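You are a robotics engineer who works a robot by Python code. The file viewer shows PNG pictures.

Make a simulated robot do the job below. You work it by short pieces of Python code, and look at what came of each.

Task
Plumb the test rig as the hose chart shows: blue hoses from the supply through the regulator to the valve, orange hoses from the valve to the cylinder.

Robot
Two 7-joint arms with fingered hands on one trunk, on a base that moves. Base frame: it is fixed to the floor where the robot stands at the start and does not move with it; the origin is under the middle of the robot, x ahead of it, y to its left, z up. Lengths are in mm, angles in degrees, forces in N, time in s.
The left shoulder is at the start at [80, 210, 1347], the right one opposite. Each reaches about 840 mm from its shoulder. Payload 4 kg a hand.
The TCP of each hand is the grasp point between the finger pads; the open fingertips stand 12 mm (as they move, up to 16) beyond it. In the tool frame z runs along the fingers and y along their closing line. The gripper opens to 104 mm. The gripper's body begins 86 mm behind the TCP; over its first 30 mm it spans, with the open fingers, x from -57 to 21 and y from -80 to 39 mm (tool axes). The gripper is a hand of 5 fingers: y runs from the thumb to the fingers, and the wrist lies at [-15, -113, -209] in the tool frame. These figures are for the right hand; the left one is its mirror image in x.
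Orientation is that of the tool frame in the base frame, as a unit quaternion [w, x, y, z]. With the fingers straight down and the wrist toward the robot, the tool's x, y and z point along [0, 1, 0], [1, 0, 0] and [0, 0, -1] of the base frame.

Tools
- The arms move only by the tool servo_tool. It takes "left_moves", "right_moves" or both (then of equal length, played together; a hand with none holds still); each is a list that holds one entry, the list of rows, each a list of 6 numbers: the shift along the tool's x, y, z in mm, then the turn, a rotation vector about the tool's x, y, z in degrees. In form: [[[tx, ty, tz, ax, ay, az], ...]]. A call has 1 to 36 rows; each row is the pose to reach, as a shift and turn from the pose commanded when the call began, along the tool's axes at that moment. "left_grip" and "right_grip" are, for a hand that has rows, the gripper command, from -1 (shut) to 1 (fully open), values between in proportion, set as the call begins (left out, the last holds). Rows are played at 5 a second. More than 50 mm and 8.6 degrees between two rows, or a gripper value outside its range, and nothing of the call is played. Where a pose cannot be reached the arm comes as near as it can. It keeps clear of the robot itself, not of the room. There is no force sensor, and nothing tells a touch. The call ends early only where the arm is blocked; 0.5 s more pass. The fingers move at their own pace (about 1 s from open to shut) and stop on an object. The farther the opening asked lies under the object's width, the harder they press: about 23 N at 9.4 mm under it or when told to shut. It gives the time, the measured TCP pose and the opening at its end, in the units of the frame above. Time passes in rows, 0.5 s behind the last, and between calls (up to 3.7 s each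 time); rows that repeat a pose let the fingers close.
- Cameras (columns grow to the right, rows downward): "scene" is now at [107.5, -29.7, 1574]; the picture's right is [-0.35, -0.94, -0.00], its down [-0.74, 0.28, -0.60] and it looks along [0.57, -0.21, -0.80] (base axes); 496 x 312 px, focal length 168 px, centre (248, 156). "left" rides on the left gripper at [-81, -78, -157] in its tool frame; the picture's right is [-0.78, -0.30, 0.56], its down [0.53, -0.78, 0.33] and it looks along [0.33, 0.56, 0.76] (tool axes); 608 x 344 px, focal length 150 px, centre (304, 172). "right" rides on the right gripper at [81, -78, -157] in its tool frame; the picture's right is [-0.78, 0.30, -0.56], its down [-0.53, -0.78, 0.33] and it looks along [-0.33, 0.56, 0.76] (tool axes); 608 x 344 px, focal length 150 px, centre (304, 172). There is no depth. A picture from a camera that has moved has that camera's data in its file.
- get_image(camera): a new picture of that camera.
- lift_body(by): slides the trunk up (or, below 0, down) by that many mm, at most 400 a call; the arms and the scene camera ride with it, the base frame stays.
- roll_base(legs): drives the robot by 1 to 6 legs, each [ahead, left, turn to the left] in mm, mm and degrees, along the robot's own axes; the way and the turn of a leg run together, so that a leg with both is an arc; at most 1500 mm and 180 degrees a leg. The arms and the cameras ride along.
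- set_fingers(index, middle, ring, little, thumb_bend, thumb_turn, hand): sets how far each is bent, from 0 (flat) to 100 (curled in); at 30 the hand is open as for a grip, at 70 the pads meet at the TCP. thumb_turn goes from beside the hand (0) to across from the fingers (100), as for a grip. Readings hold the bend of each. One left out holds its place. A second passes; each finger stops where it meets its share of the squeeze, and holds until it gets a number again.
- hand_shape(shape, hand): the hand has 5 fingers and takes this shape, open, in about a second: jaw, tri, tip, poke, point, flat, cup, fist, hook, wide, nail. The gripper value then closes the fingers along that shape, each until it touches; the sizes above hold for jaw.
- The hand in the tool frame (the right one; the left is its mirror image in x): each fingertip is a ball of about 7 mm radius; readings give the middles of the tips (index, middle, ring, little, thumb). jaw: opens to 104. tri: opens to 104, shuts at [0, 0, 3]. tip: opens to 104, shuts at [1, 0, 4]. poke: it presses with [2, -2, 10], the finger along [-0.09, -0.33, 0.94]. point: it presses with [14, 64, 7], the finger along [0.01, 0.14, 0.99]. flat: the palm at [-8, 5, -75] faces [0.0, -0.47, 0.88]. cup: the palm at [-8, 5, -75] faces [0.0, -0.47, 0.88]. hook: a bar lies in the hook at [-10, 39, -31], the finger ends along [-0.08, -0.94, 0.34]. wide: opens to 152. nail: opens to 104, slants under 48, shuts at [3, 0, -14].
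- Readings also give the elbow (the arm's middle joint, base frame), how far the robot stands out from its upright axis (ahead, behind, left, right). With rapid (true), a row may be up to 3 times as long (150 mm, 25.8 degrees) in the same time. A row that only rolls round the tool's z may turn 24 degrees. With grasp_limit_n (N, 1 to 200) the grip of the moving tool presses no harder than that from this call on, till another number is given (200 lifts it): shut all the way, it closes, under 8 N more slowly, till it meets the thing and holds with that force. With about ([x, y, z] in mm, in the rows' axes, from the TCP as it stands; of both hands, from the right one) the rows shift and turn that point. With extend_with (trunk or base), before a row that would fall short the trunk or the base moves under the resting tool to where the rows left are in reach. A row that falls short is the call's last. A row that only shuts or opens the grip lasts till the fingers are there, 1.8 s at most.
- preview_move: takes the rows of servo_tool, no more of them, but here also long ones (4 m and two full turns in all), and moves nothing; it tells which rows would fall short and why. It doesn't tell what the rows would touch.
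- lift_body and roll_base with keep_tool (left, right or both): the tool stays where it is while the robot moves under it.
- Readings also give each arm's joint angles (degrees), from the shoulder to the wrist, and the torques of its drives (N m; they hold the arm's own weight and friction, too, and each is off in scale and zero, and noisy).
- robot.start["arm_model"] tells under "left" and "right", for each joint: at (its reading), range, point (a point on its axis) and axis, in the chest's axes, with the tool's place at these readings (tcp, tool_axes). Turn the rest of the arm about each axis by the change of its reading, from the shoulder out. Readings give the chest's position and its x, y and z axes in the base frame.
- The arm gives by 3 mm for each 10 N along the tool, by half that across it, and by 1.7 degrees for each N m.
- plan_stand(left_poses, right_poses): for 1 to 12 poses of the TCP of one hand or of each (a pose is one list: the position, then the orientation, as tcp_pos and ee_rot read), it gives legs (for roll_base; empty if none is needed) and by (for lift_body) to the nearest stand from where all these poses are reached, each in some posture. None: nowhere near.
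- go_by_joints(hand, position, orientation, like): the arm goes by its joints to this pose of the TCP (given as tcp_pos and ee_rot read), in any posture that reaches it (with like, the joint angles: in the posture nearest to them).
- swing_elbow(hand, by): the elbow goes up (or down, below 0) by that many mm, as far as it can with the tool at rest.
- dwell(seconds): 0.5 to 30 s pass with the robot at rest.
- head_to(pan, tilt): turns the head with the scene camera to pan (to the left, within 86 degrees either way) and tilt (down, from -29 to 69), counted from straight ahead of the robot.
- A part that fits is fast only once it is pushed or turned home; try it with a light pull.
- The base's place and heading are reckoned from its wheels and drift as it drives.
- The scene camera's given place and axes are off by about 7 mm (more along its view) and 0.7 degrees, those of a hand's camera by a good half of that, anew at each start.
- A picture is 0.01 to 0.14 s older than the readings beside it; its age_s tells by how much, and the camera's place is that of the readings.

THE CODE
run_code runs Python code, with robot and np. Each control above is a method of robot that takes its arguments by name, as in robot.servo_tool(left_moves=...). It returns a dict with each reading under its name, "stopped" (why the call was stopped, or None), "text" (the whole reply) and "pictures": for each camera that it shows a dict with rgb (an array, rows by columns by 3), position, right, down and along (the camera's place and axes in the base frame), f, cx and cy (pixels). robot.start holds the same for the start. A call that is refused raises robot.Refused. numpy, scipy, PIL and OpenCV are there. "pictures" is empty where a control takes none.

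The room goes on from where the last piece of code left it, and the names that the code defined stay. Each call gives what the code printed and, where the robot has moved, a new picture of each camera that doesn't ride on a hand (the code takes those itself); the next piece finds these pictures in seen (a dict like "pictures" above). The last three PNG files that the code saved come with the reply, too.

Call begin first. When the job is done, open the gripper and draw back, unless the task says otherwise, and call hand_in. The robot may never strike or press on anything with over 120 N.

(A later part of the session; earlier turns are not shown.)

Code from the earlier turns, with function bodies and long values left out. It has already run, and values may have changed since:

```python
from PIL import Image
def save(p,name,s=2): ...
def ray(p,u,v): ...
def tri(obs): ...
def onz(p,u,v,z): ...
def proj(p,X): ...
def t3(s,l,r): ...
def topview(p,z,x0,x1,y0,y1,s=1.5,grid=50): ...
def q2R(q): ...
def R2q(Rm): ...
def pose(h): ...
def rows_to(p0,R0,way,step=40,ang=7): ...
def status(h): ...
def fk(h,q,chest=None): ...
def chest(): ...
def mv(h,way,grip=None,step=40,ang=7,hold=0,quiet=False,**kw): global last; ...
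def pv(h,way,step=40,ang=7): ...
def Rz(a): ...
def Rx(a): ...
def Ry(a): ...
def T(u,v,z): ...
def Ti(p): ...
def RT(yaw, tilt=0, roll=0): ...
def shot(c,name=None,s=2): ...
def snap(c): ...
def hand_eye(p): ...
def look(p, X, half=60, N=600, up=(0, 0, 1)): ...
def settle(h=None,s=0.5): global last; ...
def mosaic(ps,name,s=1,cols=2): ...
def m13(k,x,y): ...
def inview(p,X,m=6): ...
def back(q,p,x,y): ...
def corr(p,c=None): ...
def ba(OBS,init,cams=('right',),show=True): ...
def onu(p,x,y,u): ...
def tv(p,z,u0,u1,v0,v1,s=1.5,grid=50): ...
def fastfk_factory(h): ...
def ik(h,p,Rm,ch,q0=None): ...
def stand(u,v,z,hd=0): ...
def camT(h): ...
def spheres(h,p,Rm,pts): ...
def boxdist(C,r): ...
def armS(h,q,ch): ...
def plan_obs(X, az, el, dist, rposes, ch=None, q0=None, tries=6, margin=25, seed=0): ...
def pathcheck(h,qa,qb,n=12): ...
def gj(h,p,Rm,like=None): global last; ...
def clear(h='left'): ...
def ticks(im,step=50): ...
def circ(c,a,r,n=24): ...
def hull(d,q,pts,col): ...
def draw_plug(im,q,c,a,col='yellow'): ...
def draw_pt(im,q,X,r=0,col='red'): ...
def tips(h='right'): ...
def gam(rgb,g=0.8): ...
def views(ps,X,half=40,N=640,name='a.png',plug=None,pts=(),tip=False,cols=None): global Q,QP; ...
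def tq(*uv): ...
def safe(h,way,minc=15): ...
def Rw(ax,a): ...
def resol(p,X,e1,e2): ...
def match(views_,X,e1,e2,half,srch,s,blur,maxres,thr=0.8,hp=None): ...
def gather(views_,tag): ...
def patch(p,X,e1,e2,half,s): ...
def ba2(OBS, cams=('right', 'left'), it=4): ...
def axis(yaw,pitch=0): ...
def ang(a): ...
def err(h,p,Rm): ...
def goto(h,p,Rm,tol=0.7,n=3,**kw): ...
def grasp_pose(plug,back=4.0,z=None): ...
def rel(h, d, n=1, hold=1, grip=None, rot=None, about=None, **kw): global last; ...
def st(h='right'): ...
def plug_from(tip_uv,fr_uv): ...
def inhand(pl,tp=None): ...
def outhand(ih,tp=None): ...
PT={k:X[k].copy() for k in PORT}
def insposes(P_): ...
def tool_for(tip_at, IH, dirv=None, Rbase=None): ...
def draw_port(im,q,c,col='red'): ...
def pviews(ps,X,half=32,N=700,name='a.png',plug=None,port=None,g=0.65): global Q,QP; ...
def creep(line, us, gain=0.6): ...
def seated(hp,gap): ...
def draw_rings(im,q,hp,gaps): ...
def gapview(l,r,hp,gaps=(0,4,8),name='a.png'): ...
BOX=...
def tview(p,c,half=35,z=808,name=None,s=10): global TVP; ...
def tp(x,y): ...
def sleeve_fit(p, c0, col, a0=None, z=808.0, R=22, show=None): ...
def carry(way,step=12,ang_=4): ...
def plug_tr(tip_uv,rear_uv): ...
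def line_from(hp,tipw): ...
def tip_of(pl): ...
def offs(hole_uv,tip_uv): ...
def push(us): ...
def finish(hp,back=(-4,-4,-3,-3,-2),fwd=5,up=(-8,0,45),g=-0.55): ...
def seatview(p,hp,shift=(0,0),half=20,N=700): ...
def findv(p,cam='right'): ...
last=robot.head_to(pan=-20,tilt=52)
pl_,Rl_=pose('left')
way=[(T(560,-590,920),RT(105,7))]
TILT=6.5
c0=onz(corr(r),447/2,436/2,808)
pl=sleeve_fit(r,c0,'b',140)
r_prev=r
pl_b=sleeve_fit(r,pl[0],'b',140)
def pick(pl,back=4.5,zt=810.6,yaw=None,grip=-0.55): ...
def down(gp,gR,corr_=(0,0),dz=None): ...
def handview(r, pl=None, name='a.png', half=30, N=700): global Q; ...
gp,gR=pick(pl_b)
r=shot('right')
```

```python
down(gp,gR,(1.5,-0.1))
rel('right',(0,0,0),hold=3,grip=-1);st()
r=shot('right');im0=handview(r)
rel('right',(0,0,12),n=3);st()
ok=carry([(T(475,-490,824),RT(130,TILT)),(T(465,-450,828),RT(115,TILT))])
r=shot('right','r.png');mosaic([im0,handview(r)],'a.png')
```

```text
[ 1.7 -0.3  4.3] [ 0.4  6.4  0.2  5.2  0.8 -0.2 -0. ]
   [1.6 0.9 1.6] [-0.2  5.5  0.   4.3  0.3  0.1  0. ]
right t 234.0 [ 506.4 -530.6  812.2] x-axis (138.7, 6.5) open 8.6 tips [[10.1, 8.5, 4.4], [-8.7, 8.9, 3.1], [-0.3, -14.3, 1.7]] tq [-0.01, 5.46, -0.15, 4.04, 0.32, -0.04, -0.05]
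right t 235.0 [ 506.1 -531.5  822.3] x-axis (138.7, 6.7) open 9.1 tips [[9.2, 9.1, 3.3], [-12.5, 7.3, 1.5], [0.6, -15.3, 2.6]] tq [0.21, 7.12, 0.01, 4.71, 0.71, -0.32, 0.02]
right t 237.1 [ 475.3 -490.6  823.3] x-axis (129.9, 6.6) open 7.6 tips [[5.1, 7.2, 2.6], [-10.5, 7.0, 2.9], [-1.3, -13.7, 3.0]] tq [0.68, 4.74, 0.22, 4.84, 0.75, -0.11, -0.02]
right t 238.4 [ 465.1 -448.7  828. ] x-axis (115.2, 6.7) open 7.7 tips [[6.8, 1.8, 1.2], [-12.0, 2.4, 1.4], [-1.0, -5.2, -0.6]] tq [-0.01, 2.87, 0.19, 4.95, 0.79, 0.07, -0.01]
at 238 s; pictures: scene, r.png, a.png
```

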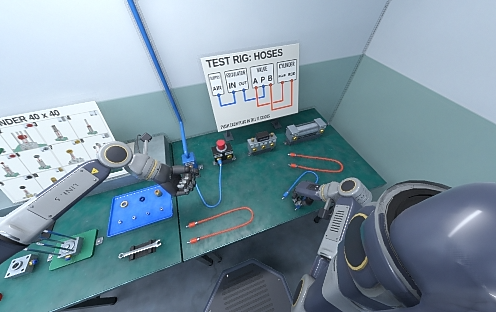

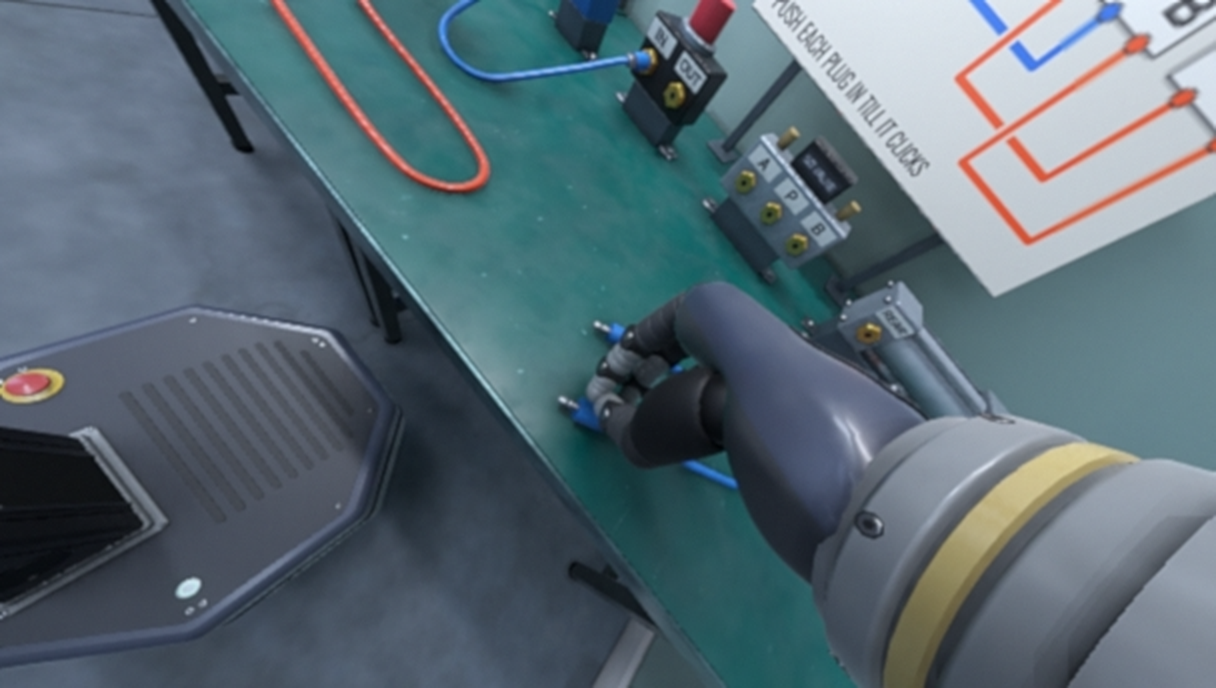

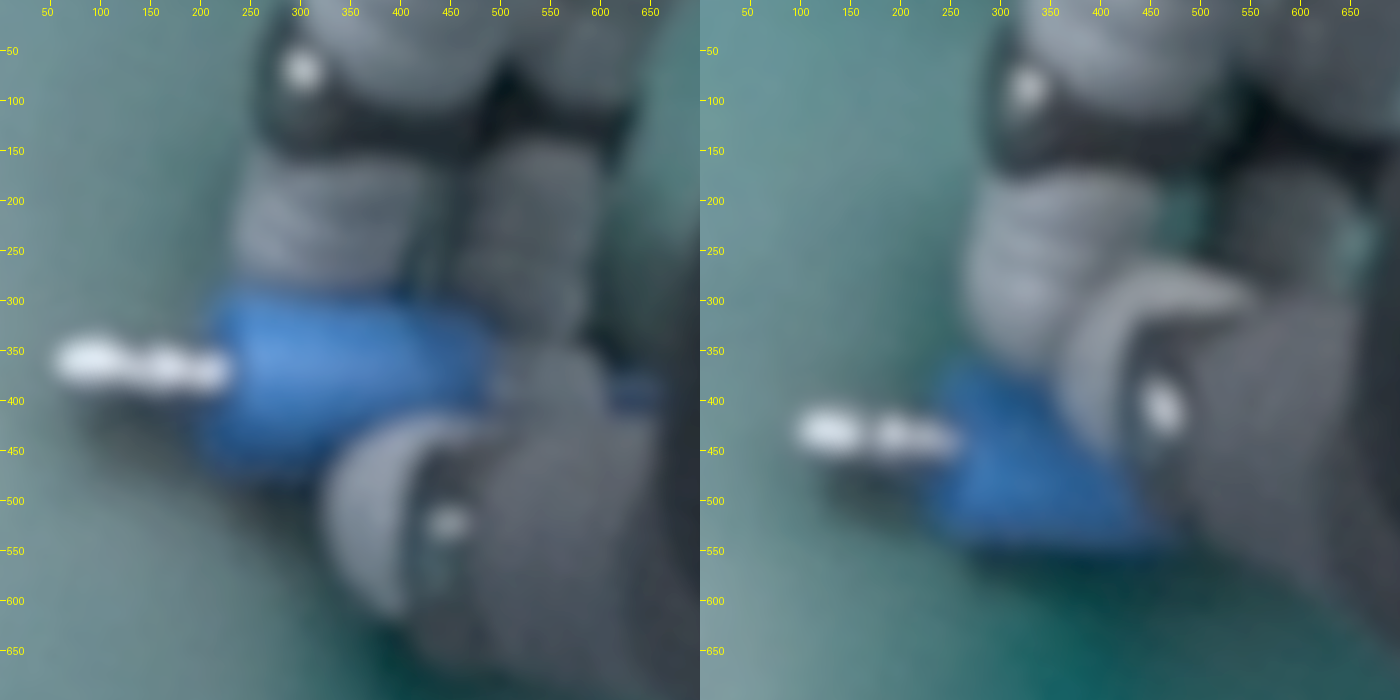

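```python
rel('right',(0,0,25),n=2,grip=-0.5)
mv('right',[(T(490,-490,870),RT(110,5))],hold=1);settle()
r=shot('right','r.png');tv(corr(r),808,400,700,-650,-350,2.5).save('a.png')
```

```text
right t 240.5 tcp [ 553.2 -414.6  873. ] open 25.5 J [ 41.    0.7  13.5 107.7  37.3 -99.4 -63.6] elb [275.5, -298.0, 964.0] stop None
at 241 s; pictures: scene, r.png, a.png
```

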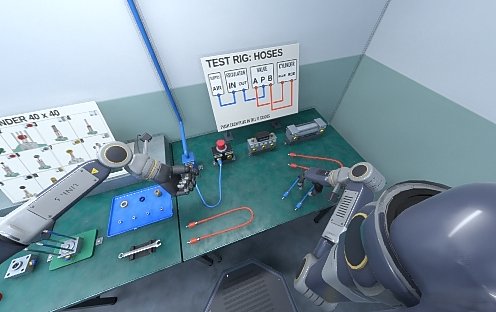

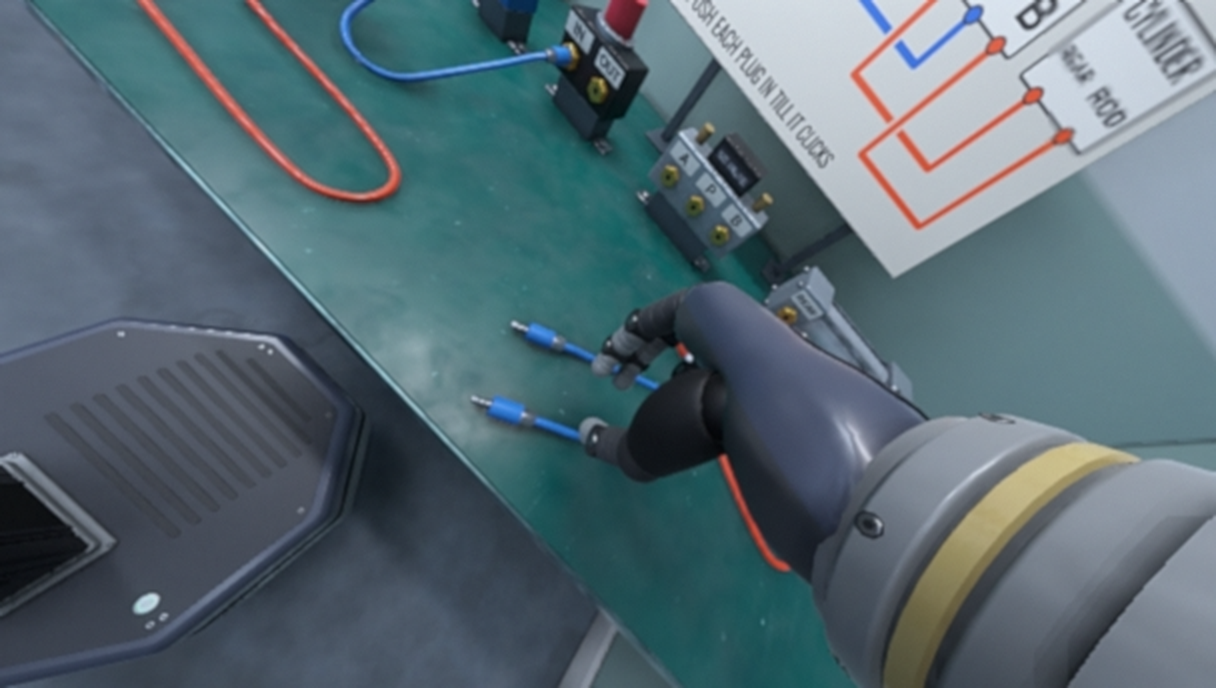

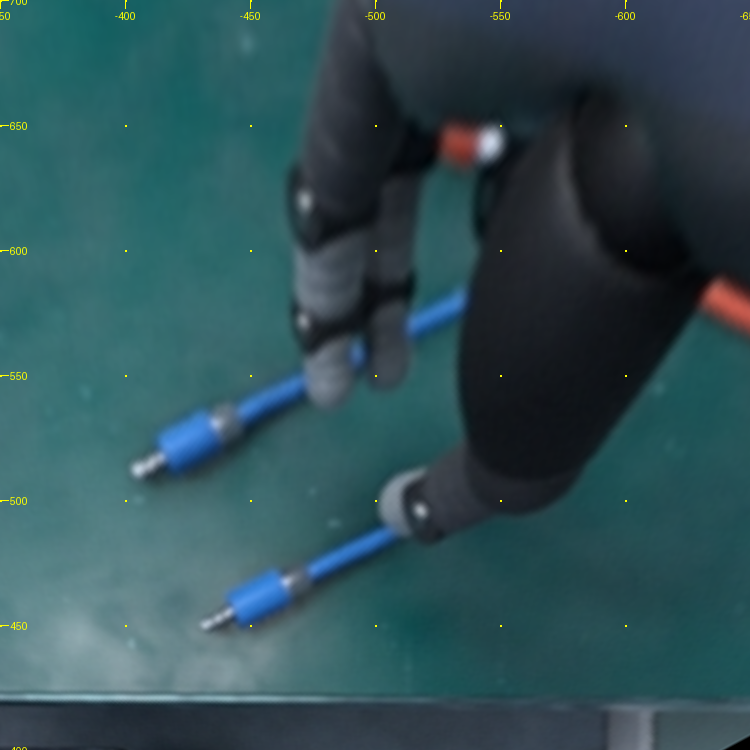

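```python
TILT=4.5
pl_b=sleeve_fit(r,T(461,-453,808),'b',116)
gp,gR=pick(pl_b,back=3.5);r=shot('right');handview(r,pl_b);print(inhand(pl_b)[0],inhand(pl_b)[1]*100)
```

```text
plug [ 460.3 -453.4  808. ] yaw 116.8
   (array([0. , 1.8, 5.9]), array([-0.1, -0.1, -0.1])) [-0.2  2.2 -0.   5.5  0.8  0.2  0.1]
   (array([ 1.2, -0.5,  4.7]), array([-0.2, -0.1, -0.1])) [-0.3  2.8 -0.1  5.2  0.7  0.1  0. ]
[ 3.9 -0.9  7.6] [99.7 -0.2  7.4]
at 244 s; pictures: scene, a.png
```

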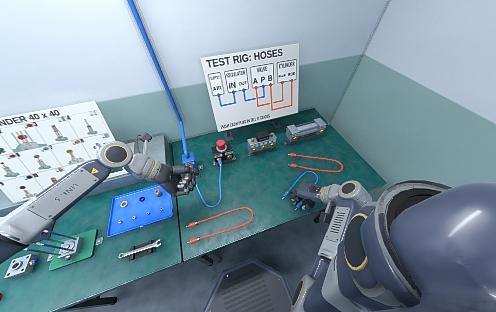

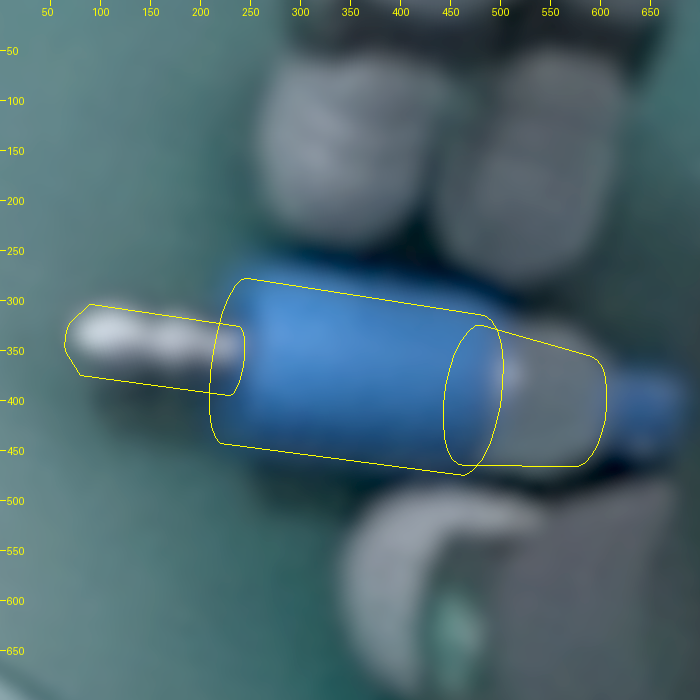

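```python
def grab(gp,gR,dz,corr_=(0,0)):
    down(gp,gR,corr_,dz)
    rel('right',(0,0,0),hold=3,grip=-1);st()
    rel('right',(0,0,14),n=3);st();r=shot('right');im0=handview(r)
    settle(s=2);st();r=shot('right');mosaic([im0,handview(r)],'a.png');return r
r=grab(gp,gR,7.5)
```

```text
[0.2 0.1 1.4] [-0.1  1.8  0.   4.8  0.6  0.1 -0. ]
   [ 2.6 -0.9  2.3] [ 0.6  0.6  0.2  2.4 -0.3 -0.1 -0.1]
right t 246.6 [ 464.  -457.2  812.7] x-axis (117.2, 4.5) open 11.2 tips [[8.0, 10.1, 4.5], [-9.0, 11.5, 2.6], [0.0, -15.0, 3.3]] tq [-0.05, 0.86, 0.11, 2.98, 0.04, 0.09, -0.04]
right t 247.7 [ 463.3 -458.5  820.7] x-axis (117.2, 4.7) open 7.1 tips [[10.9, 9.0, 4.3], [-9.0, 11.5, 2.6], [0.1, -12.9, 2.5]] tq [0.12, 3.1, 0.08, 5.14, 0.79, 0.09, 0.01]
right t 249.7 [ 463.4 -458.6  820.5] x-axis (117.2, 4.7) open 7.2 tips [[7.5, 11.5, 5.4], [-8.4, 8.7, 3.0], [1.7, -11.6, 2.0]] tq [0.12, 2.67, 0.16, 5.33, 0.82, 0.1, 0.03]
at 250 s; pictures: scene, a.png
```

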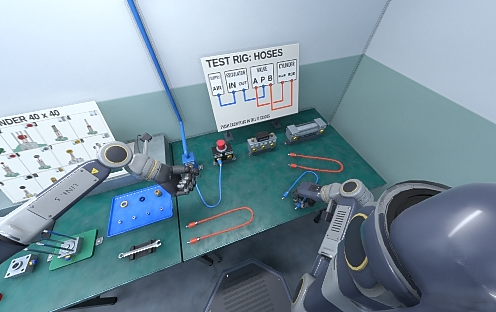

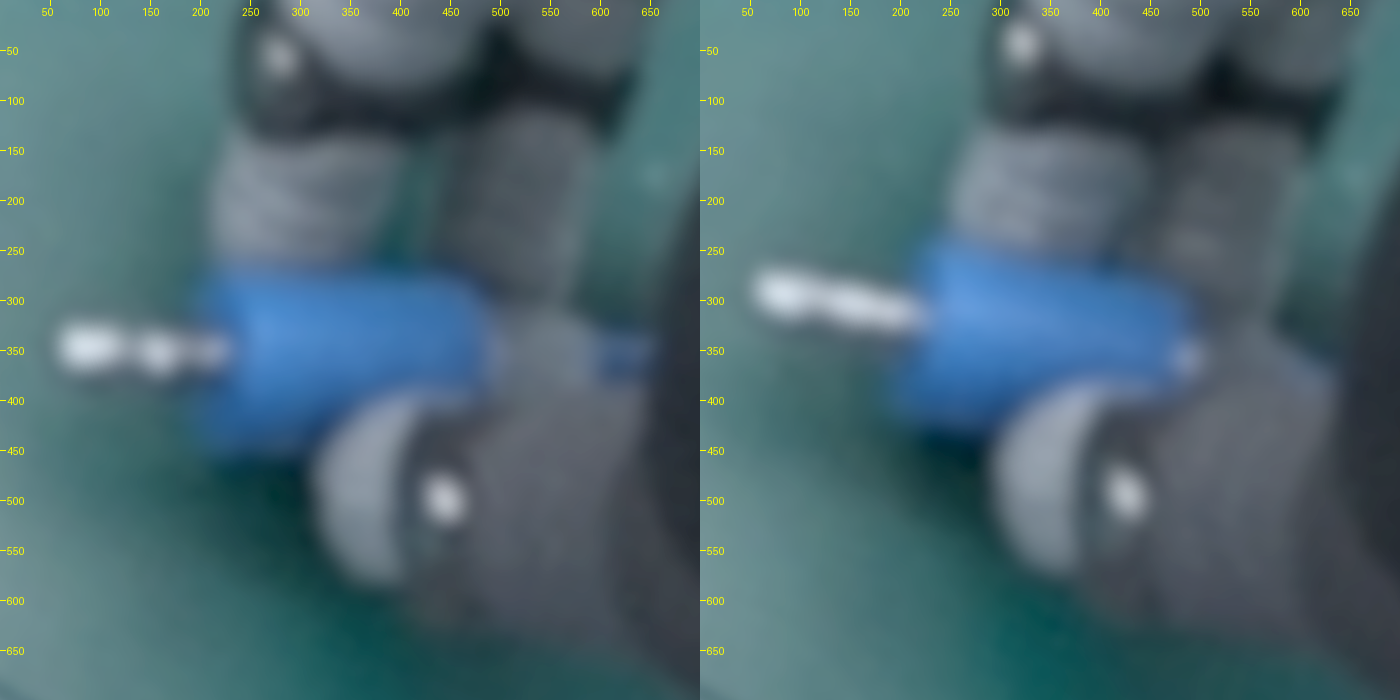

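```python
ims=[]
for i in range(3):
    settle(s=1.5);st();print(last['right_bend']);ims.append(handview(shot('right'),N=500))
mosaic(ims,'a.png',1,3)
l=shot('left','l.png')
```

```text
right t 251.2 [ 462.4 -458.1  822.1] x-axis (117.2, 4.7) open 7.3 tips [[6.1, 10.8, 5.2], [-10.1, 9.5, 2.6], [-0.6, -12.0, 1.6]] tq [0.03, 2.64, 0.1, 5.29, 0.81, 0.14, 0.02]
[66.0, 69.0, 100.0, 100.0, 65.0, 100.0]
right t 252.7 [ 462.5 -458.   822.1] x-axis (117.2, 4.7) open 7.2 tips [[5.9, 9.6, 5.0], [-10.1, 9.5, 2.6], [-2.4, -10.9, 1.7]] tq [-0.02, 2.62, 0.07, 5.33, 0.81, 0.11, 0.03]
[67.0, 68.0, 100.0, 100.0, 65.0, 100.0]
right t 254.2 [ 462.4 -458.1  822.1] x-axis (117.2, 4.7) open 7.2 tips [[5.9, 9.6, 5.0], [-10.1, 9.5, 2.6], [-2.4, -10.9, 1.7]] tq [0.15, 2.7, 0.06, 5.42, 0.79, 0.13, 0.02]
[67.0, 68.0, 100.0, 100.0, 65.0, 100.0]
at 254 s; pictures: scene, a.png, l.png
```

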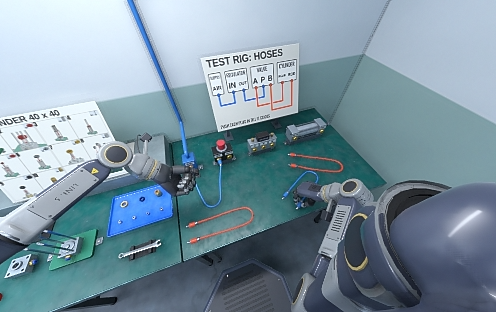

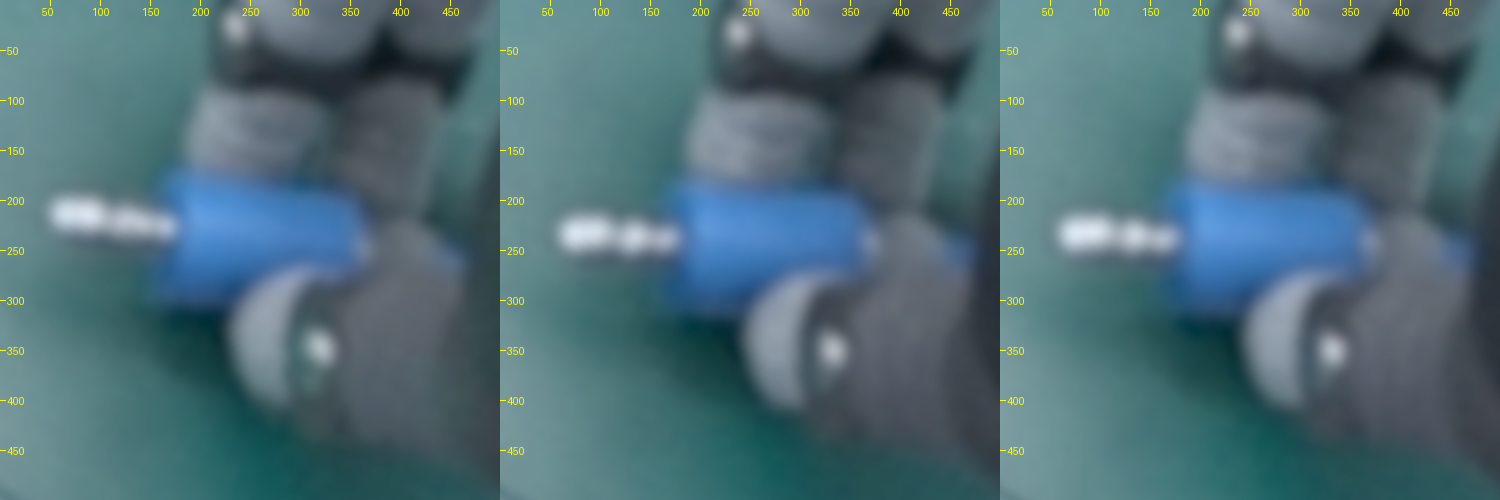

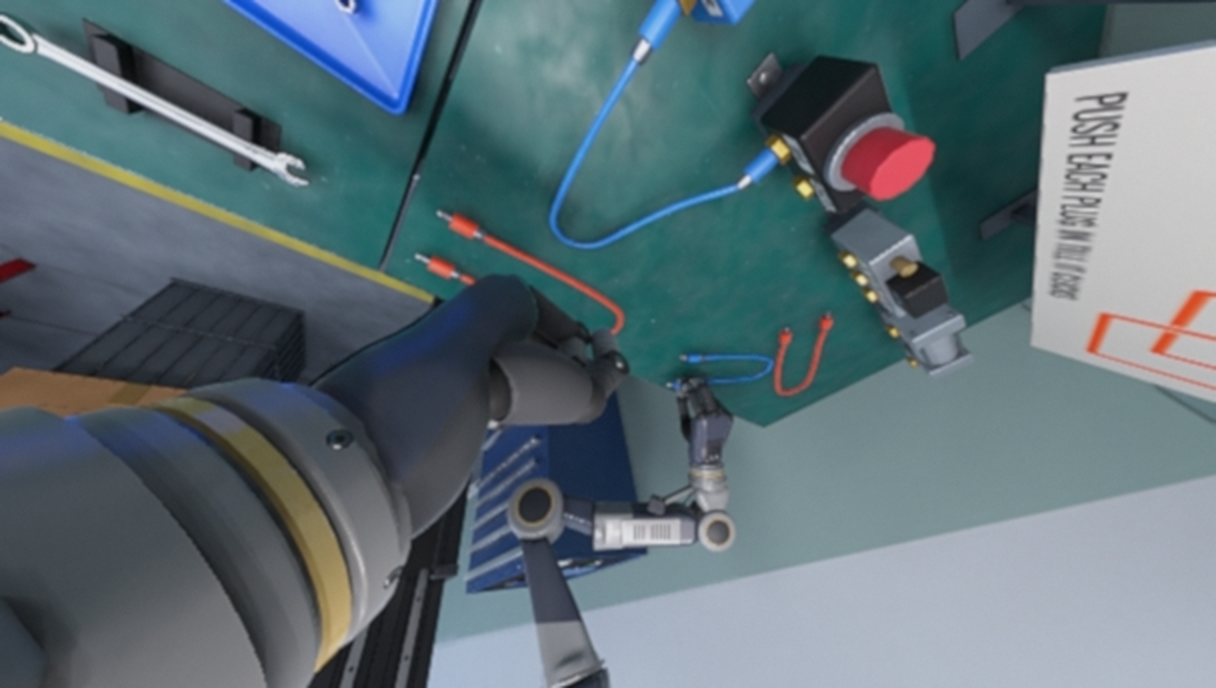

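```python
rv2=findv((490,-490,871));rv3=findv((465.1,-448.7,828))
a1=dict(OUT=(449,65),A=(537,151),P=(568,181),B=(597,210),REAR=(675,289));a2=dict(OUT=(597,90),A=(669,175),P=(695,205),B=(718,235),REAR=(787,316));a3=dict(OUT=(673,95),A=(745,182),P=(770,213),B=(797,244),REAR=(867,333))
for k in a1:
    x,e=tri([(corr(v),a[k][0]/2,a[k][1]/2) for v,a in((r_prev,a1),(rv2,a2),(rv3,a3))]);print(k,Ti(x),e,Ti(x)-Ti(PT[k]))
BOX[-1]=((640,-200,800),(765,-52,862))
POUT=T(765,-246,861.5)
res=[plan_obs(POUT-T(20,0,0),55,30,190,insposes(POUT),q0=np.array([-23.3,33.7,-10.3,43.4,40.9,14.3,-46.7]),tries=8,seed=sd,margin=22) for sd in range(3)]
```

```text
OUT [ 767.5 -244.2  861.5] [1.1, 1.6, 2.2] [ 1.7 -3.3  0.6]
A [ 765.8 -373.8  862.6] [0.9, 0.8, 1.4] [-0.7 -4.   2.2]
P [ 767.9 -419.8  861.8] [1.2, 1.6, 2.0] [ 0.9 -4.   1.7]
B [ 765.2 -465.9  862.7] [1.0, 1.2, 2.1] [-0.9 -3.7  2. ]
REAR [ 762.4 -594.3  862.7] [1.1, 2.5, 2.9] [-3.5 -2.9  1.5]
cost 26.56 q [ -1.9   5.4 -12.3  89.5 -26.7 -19.   16.3] tcp [758.5 -22.  923.2] cam [584.4 -92.  975. ] D 250 uv [522.4  77.5] clear 20.0 32.0 11.0 ztool [ 66.8   6.5 -74.2]
cost 2.14 q [  32.2   44.7 -103.7   76.9  -75.4   29.1  -76.1] tcp [ 574.9 -265.1  878.8] cam [649.8 -99.1 947.5] D 195 uv [429.9  79.2] clear 22.0 32.0 188.0 ztool [ -0.3 -99.6   9.2]
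cost 29.98 q [ -1.    5.6  -9.6  87.3  28.2  -4.7 -47.4] tcp [772.3 -30.5 954.9] cam [583.4 -77.1 963. ] D 255 uv [524.4  78.5] clear 20.0 31.0 11.0 ztool [ 81.1   2.9 -58.4]
at 254 s; pictures: none, as the robot has not moved
```

```python
PP={'OUT':T(766,-244.6,861.8),'A':T(766,-373.6,861.8),'P':T(766.3,-419.7,861.8),'B':T(766,-466,861.8),'REAR':T(766,-595,861.8),'ROD':T(766,-754.5,861.8)}
BOX=np.vstack([BOX[:-1],[((660,-780,800),(765,-50,865)),((540,-780,800),(660,-50,840))]])
POUT=PP['OUT']
o=plan_obs(POUT-T(20,0,0),57,30,195,insposes(POUT),q0=np.array([32.2,44.7,-103.7,76.9,-75.4,29.1,-76.1]),tries=3,margin=20)
way=[(o[0]+T(0,60,70),o[1]),(o[0],o[1])]
safe('left',way);pv('left',way)
```

```text
cost 0.66 q [  32.5   47.2 -102.4   79.7  -70.    33.1  -65.6] tcp [ 574.1 -267.2  909.3] cam [652.5 -94.3 952.4] D 199 uv [447.7  79.2] clear 20.0 30.0 196.0 ztool [  7.2 -98.8  13.8]
safe? [ 19.9 168.1   0. ] rows 7 q [ 33.6  42.8 -97.9  79.7 -77.1  37.3 -63.4]
every row is in reach
left fingertips at the last pose, as now bent (base frame): [[600.0, -126.0, 908.0], [585.0, -129.0, 911.0], [569.0, -128.0, 915.0], [557.0, -125.0, 917.0], [619.0, -164.0, 888.0]]
at 254 s; pictures: scene
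```

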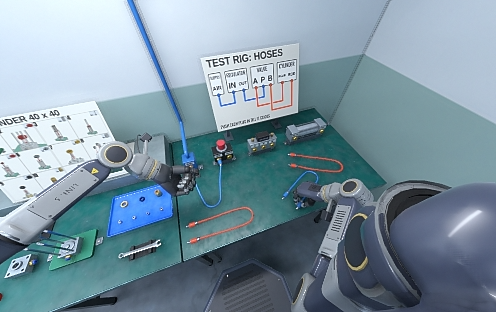

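```python
pl_,Rl_=pose('left');mv('left',[(pl_+T(-20,110,0),Rl_)])
ok=carry([(T(478,-420,830),RT(103,TILT)),(T(530,-355,840),RT(77,TILT)),(T(600,-300,850),RT(46,TILT)),(T(660,-265,862),RT(18,TILT)),(T(710,-245,864),RT(-3,TILT))],step=18,ang_=5)
r=shot('right','r.png')
way=[(o[0]+T(0,130,20),o[1]),(o[0],o[1])]
safe('left',way)
```

```text
left t 256.0 tcp [ 571.4   70.  1016.6] open 96.2 J [ 61.9  72.  -92.9  90.7 -65.9  79.3 -77.3] elb [307.6, 380.9, 1177.3] stop None
right t 257.5 [ 476.9 -419.3  830. ] x-axis (102.9, 4.5) open 7.2 tips [[9.2, 9.3, 3.3], [-7.8, 10.2, 3.4], [-1.3, -12.8, 3.0]] tq [0.22, 1.26, 0.03, 5.5, 0.78, 0.33, -0.04]
right t 259.6 [ 529.5 -356.1  840.9] x-axis (76.8, 4.1) open 7.3 tips [[10.4, 8.7, 3.8], [-8.1, 10.0, 1.4], [-0.6, -12.5, 2.5]] tq [-0.32, 0.63, -0.26, 6.22, 0.21, 0.84, 0.0]
right t 261.6 [ 602.  -299.9  848.4] x-axis (46.1, 5.0) open 7.2 tips [[8.5, 10.9, 3.8], [-8.8, 8.6, 2.7], [-0.6, -12.5, 2.5]] tq [-0.42, 3.59, -0.01, 5.87, -0.75, 0.38, 0.05]
right t 263.3 [ 660.3 -264.2  862.5] x-axis (18.0, 4.1) open 7.2 tips [[8.5, 10.9, 3.8], [-8.8, 8.6, 2.7], [-0.6, -12.5, 2.5]] tq [0.65, 7.9, 0.86, 4.93, -0.82, -0.01, -0.03]
right t 265.4 [ 711.2 -245.9  865.3] x-axis (-2.9, 4.2) open 7.3 tips [[9.4, 9.9, 3.9], [-9.7, 10.1, 2.9], [-0.6, -12.5, 2.5]] tq [0.37, 11.0, 0.67, 4.76, -0.72, -0.38, -0.02]
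safe? [19.9 35.1  0. ] rows 8 q [ 33.9  42.  -97.3  79.5 -78.1  38.  -63.4]
at 265 s; pictures: scene, r.png
```

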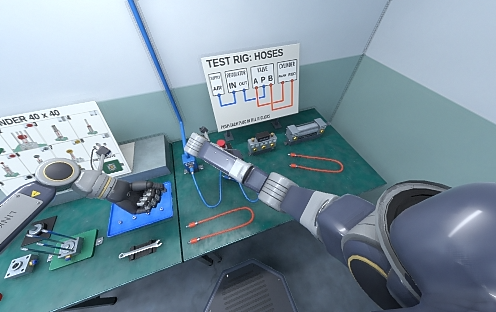

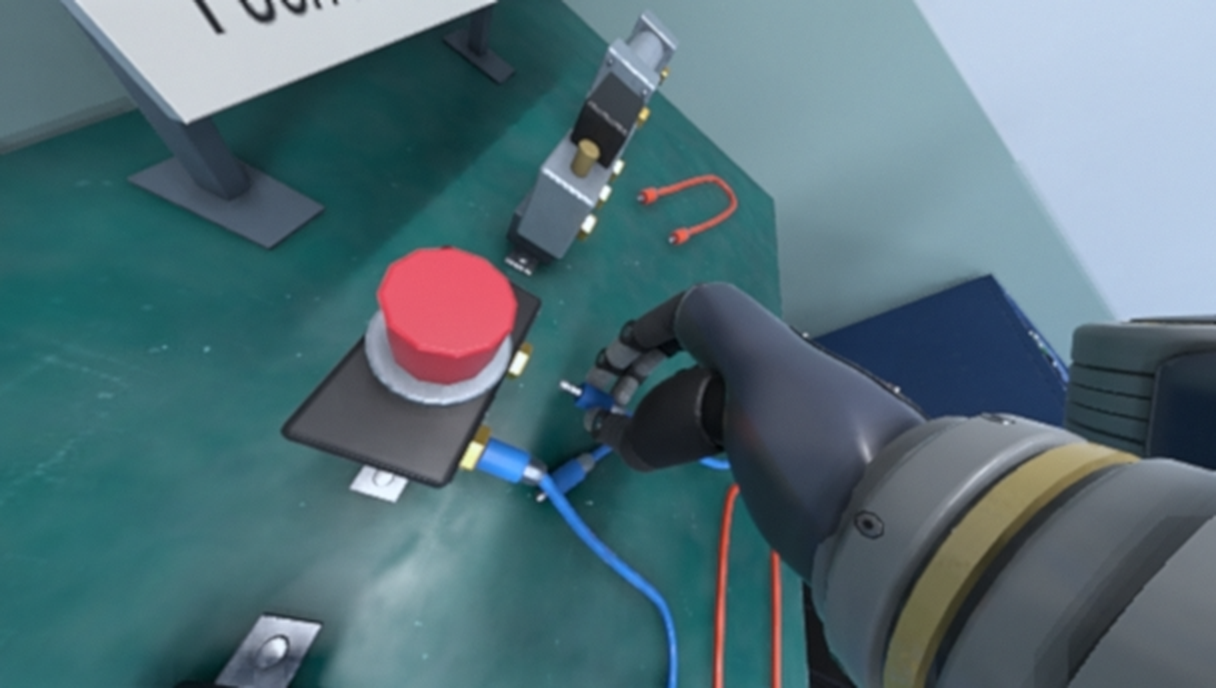

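```python
way=[(o[0]+T(0,150,20),o[1])]
if safe('left',way): mv('left',way,hold=1);settle()
l=shot('left','l.png')
mosaic([tv(corr(r),808,450,850,-450,-50,1.8),tv(corr(l),808,450,850,-450,-50,1.8)],'a.png')
```

```text
safe? [39.9 80.6  0. ] rows 4 q [  63.9   46.5 -103.9   87.1  -70.6   56.1  -76.1]
left t 266.9 tcp [586.5 -40.6 925.7] open 96.2 J [  63.4   46.1 -104.2   86.8  -70.9   55.6  -76.2] elb [279.6, 318.5, 1060.7] stop None
at 267 s; pictures: scene, l.png, a.png
```

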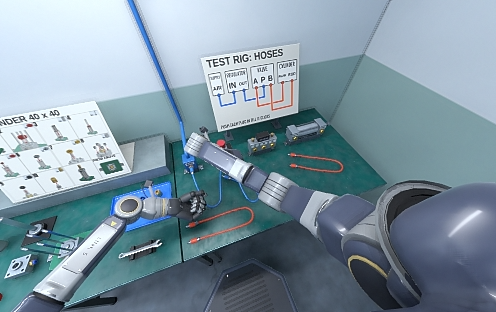

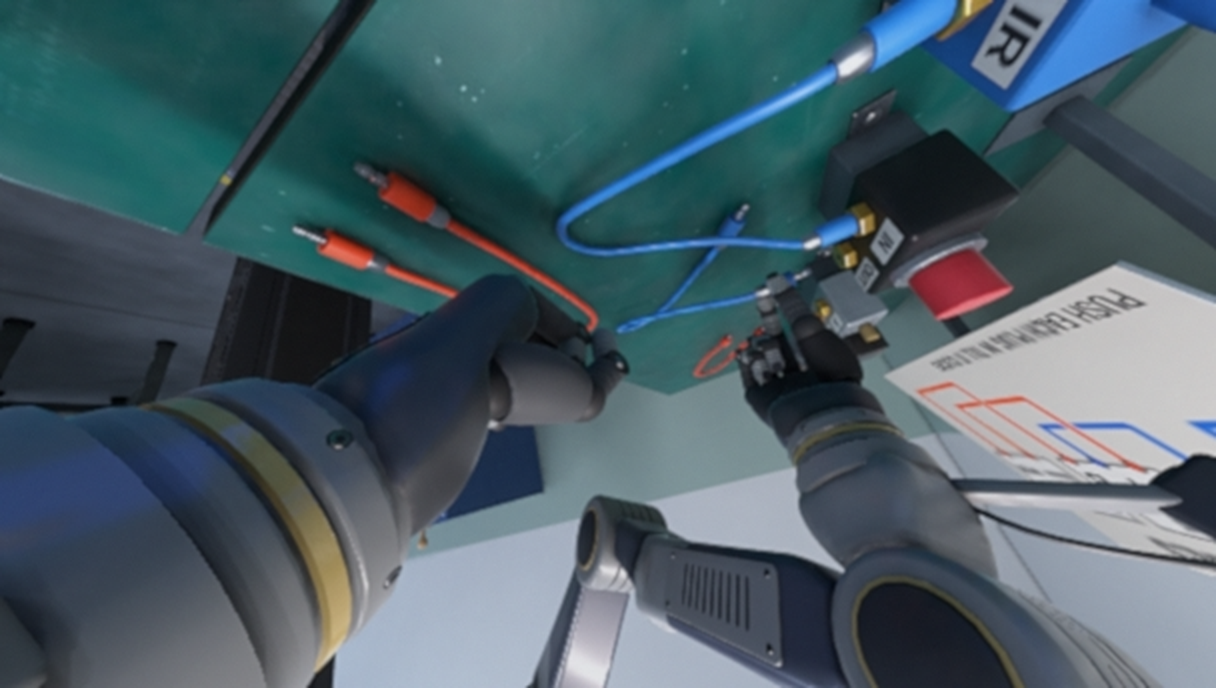

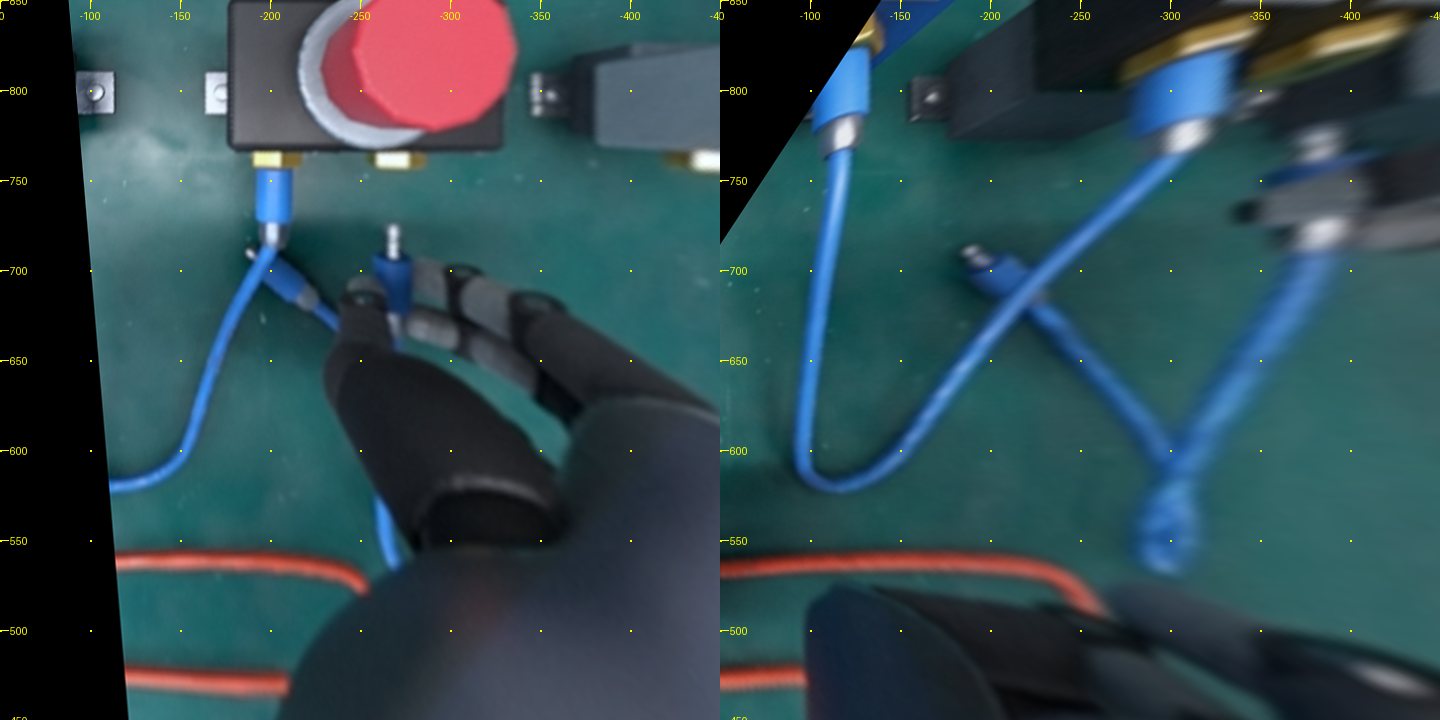

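```python
ok=carry([(T(690,-320,860),RT(-3,TILT)),(T(670,-400,850),RT(-8,TILT))],step=18,ang_=5)
r=shot('right','r.png');l=shot('left')
mosaic([tv(corr(r),808,430,830,-550,-150,1.8),tv(corr(l),808,430,830,-550,-150,1.8)],'a.png')
```

```text
right t 268.8 [ 686.7 -319.6  857.6] x-axis (-2.8, 4.7) open 7.3 tips [[9.1, 9.9, 4.0], [-9.3, 8.4, 2.9], [-0.6, -12.5, 2.5]] tq [-0.52, 9.97, 0.74, 4.5, -0.83, -0.37, 0.01]
right t 270.9 [ 671.9 -399.1  850.7] x-axis (-8.1, 4.4) open 7.4 tips [[9.1, 9.9, 4.0], [-9.3, 8.4, 2.9], [-0.6, -12.5, 2.5]] tq [-0.56, 9.26, 0.92, 4.83, -0.77, -0.27, 0.04]
at 271 s; pictures: scene, r.png, a.png
```

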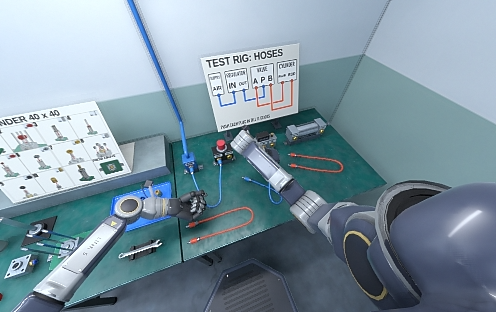

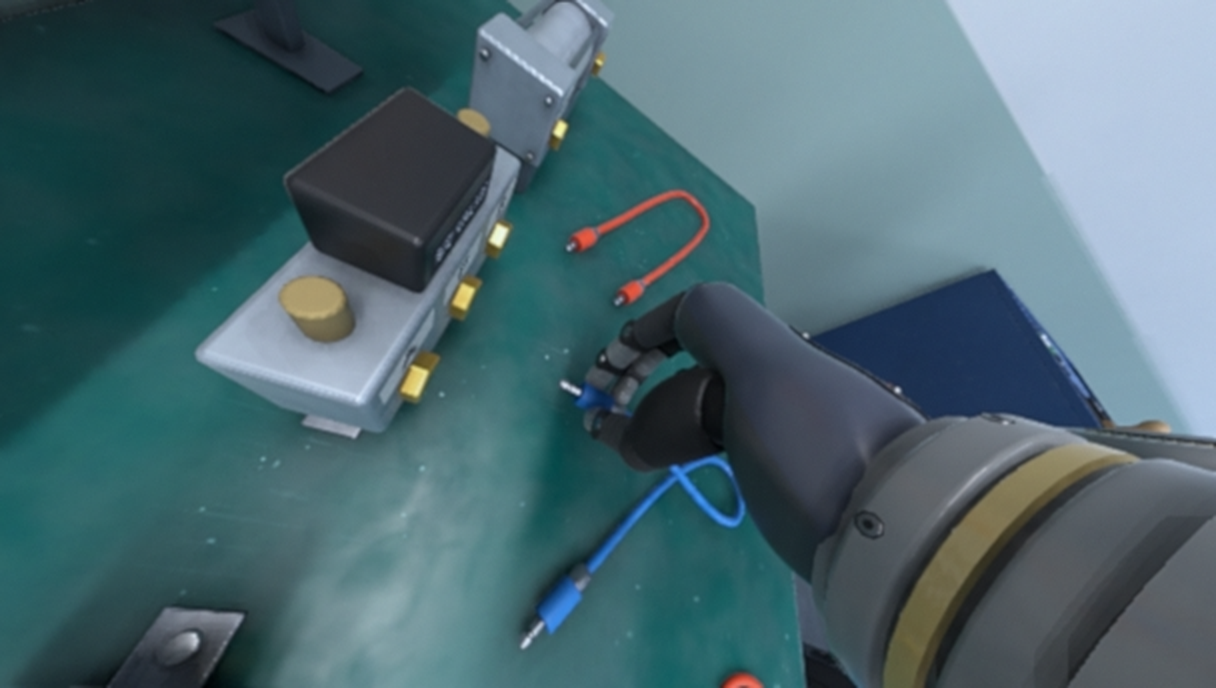

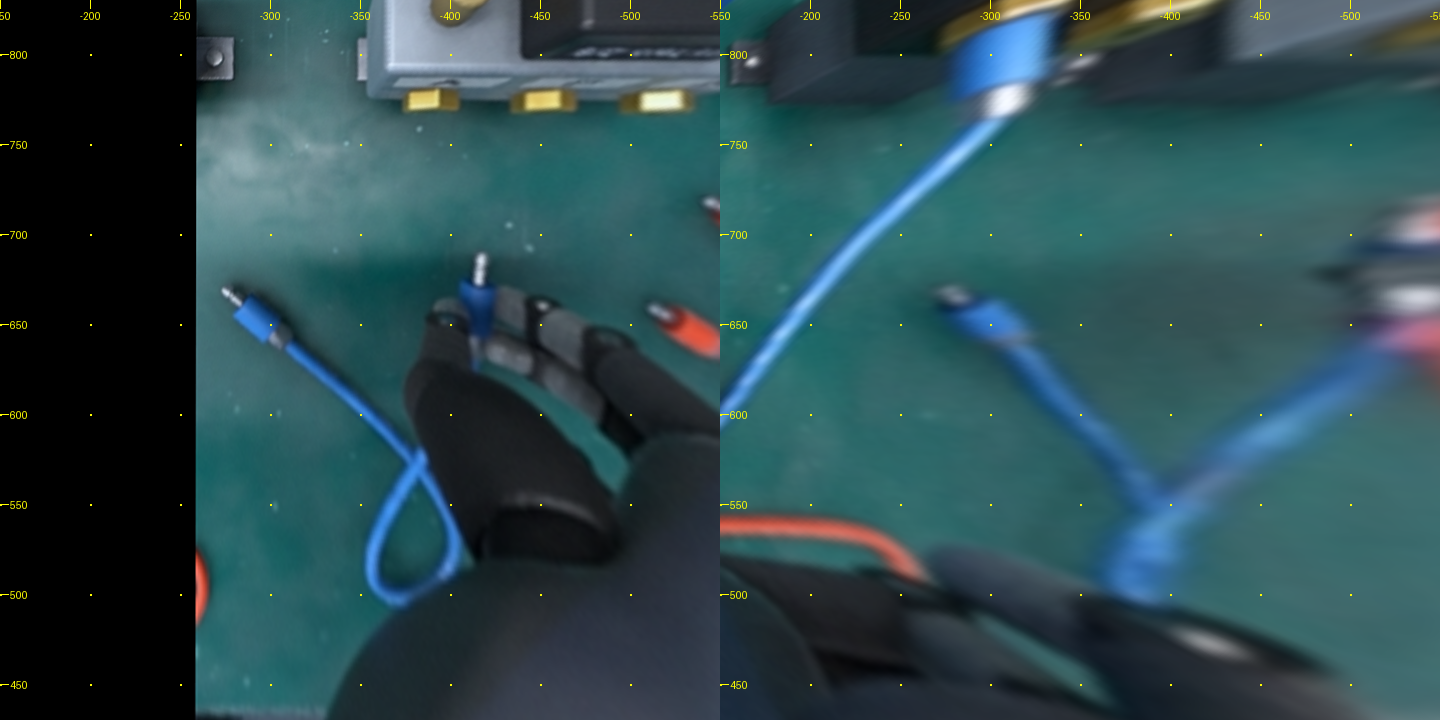

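```python
ok=carry([(T(675,-445,850),RT(-8,TILT)),(T(690,-350,862),RT(-5,TILT)),(T(700,-280,864),RT(-3,TILT)),(T(712,-245,864),RT(-3,TILT))],step=20,ang_=5)
r=shot('right','r.png');l=shot('left')
mosaic([tv(corr(r),808,430,830,-550,-150,1.8),tv(corr(l),808,430,830,-550,-150,1.8)],'a.png')
```

```text
right t 271.9 [ 674.3 -444.2  850.6] x-axis (-8.0, 4.4) open 7.4 tips [[9.1, 9.9, 4.0], [-9.3, 8.4, 2.9], [-0.6, -12.5, 2.5]] tq [-0.06, 8.42, 0.64, 5.0, -0.91, -0.2, 0.06]
right t 273.4 [ 690.3 -348.6  861.8] x-axis (-5.0, 4.8) open 7.4 tips [[9.2, 8.6, 3.6], [-9.1, 9.6, 2.2], [-0.6, -12.5, 2.5]] tq [0.22, 9.08, 1.04, 5.0, -0.68, -0.31, -0.02]
right t 274.7 [ 699.5 -283.5  863.9] x-axis (-3.2, 4.6) open 7.4 tips [[9.2, 8.6, 3.6], [-9.1, 9.6, 2.2], [-0.6, -12.5, 2.5]] tq [0.25, 9.92, 0.93, 4.77, -0.66, -0.42, 0.01]
right t 276.4 [ 711.9 -244.4  863.1] x-axis (-3.2, 4.3) open 7.5 tips [[7.0, 9.5, 3.2], [-9.1, 9.6, 2.2], [-0.4, -12.2, 1.4]] tq [0.25, 10.87, 0.6, 4.67, -0.71, -0.33, -0.04]
at 276 s; pictures: scene, r.png, a.png
```

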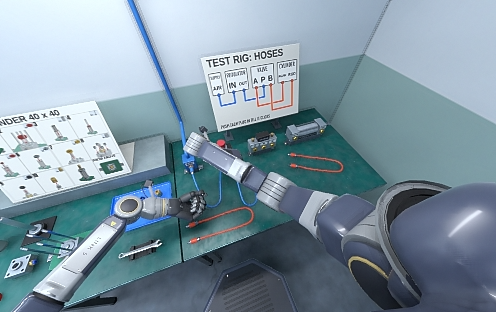

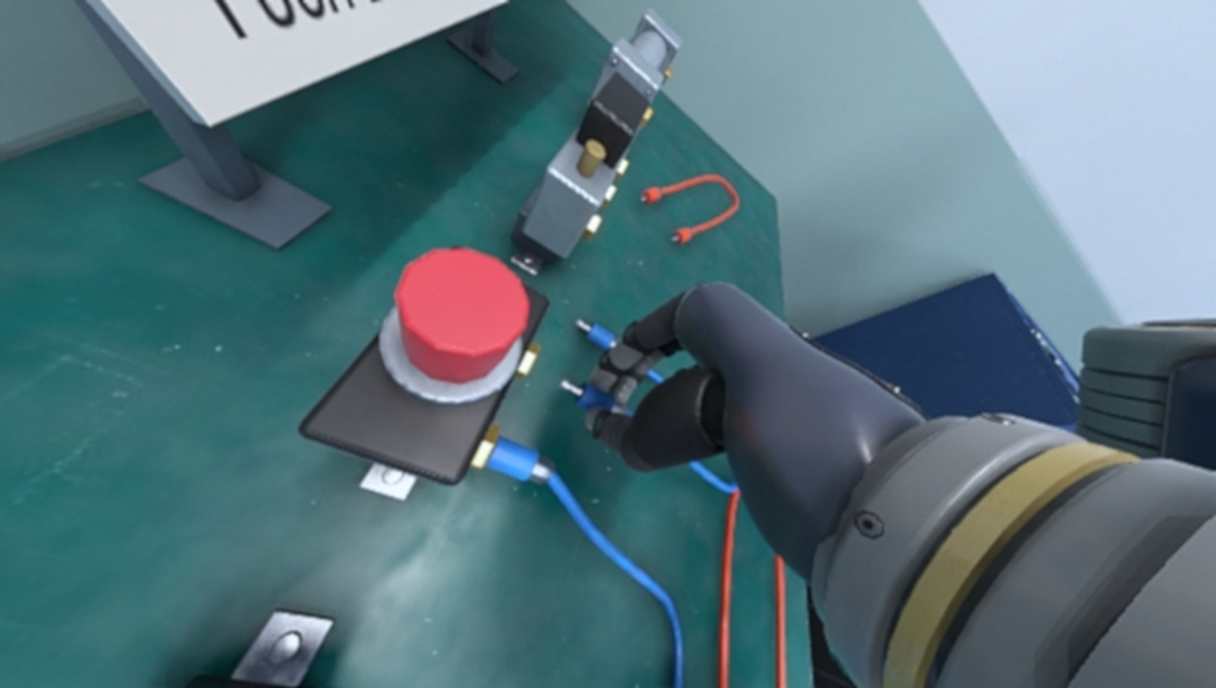

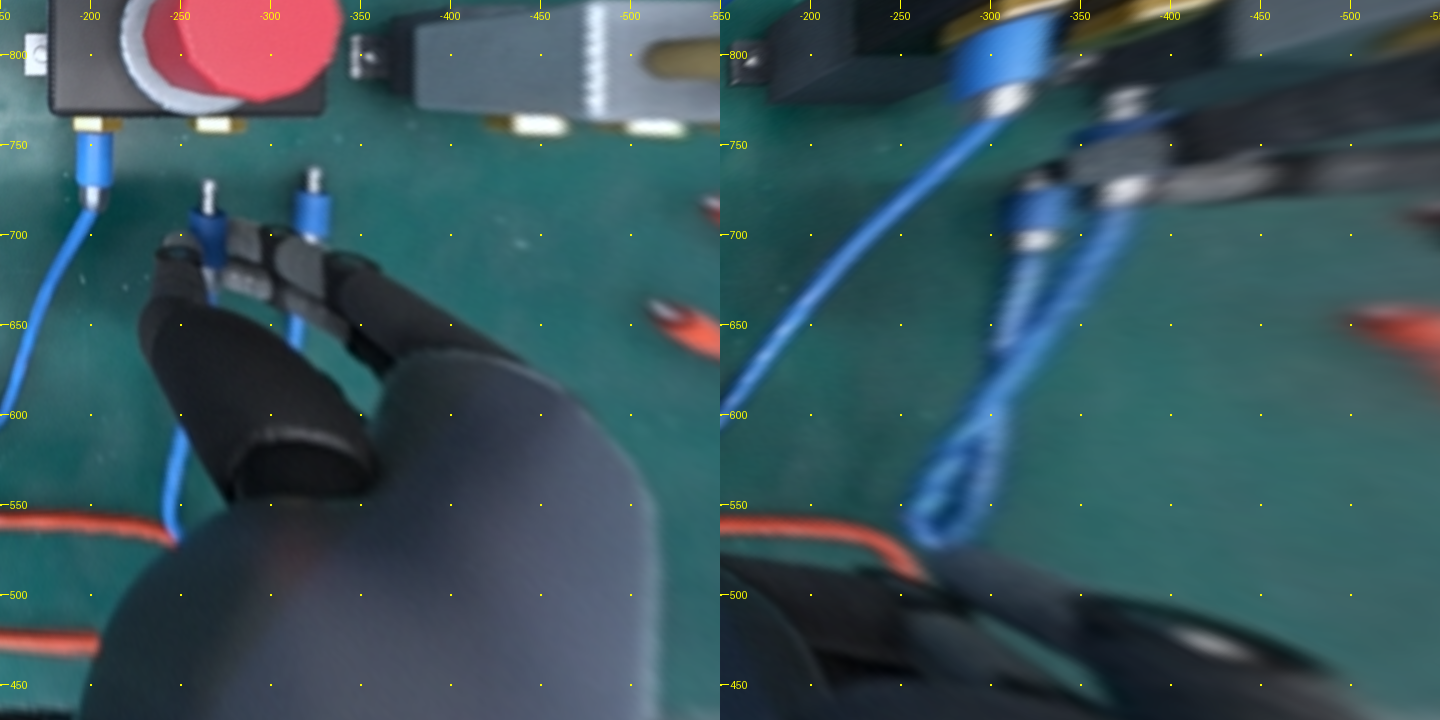

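```python
way=[(o[0]+T(0,25,3),o[1])]
if safe('left',way): mv('left',way,step=25,hold=1);clear()
settle();l=shot('left','l.png');r=shot('right')
pviews([l,r],POUT-T(22,0,0),36,port=POUT)
```

```text
safe? [22.9 42.4  0. ] rows 4 q [ 39.5  42.2 -99.   81.7 -77.5  40.7 -65.2]
left t 278.0 tcp [ 599.8 -160.9  912.4] open 96.2 J [  41.    42.1 -100.5   83.   -78.    39.8  -65. ] elb [349.0, 273.6, 1046.8] stop None
[(23, 44)]
at 279 s; pictures: scene, l.png, a.png
```

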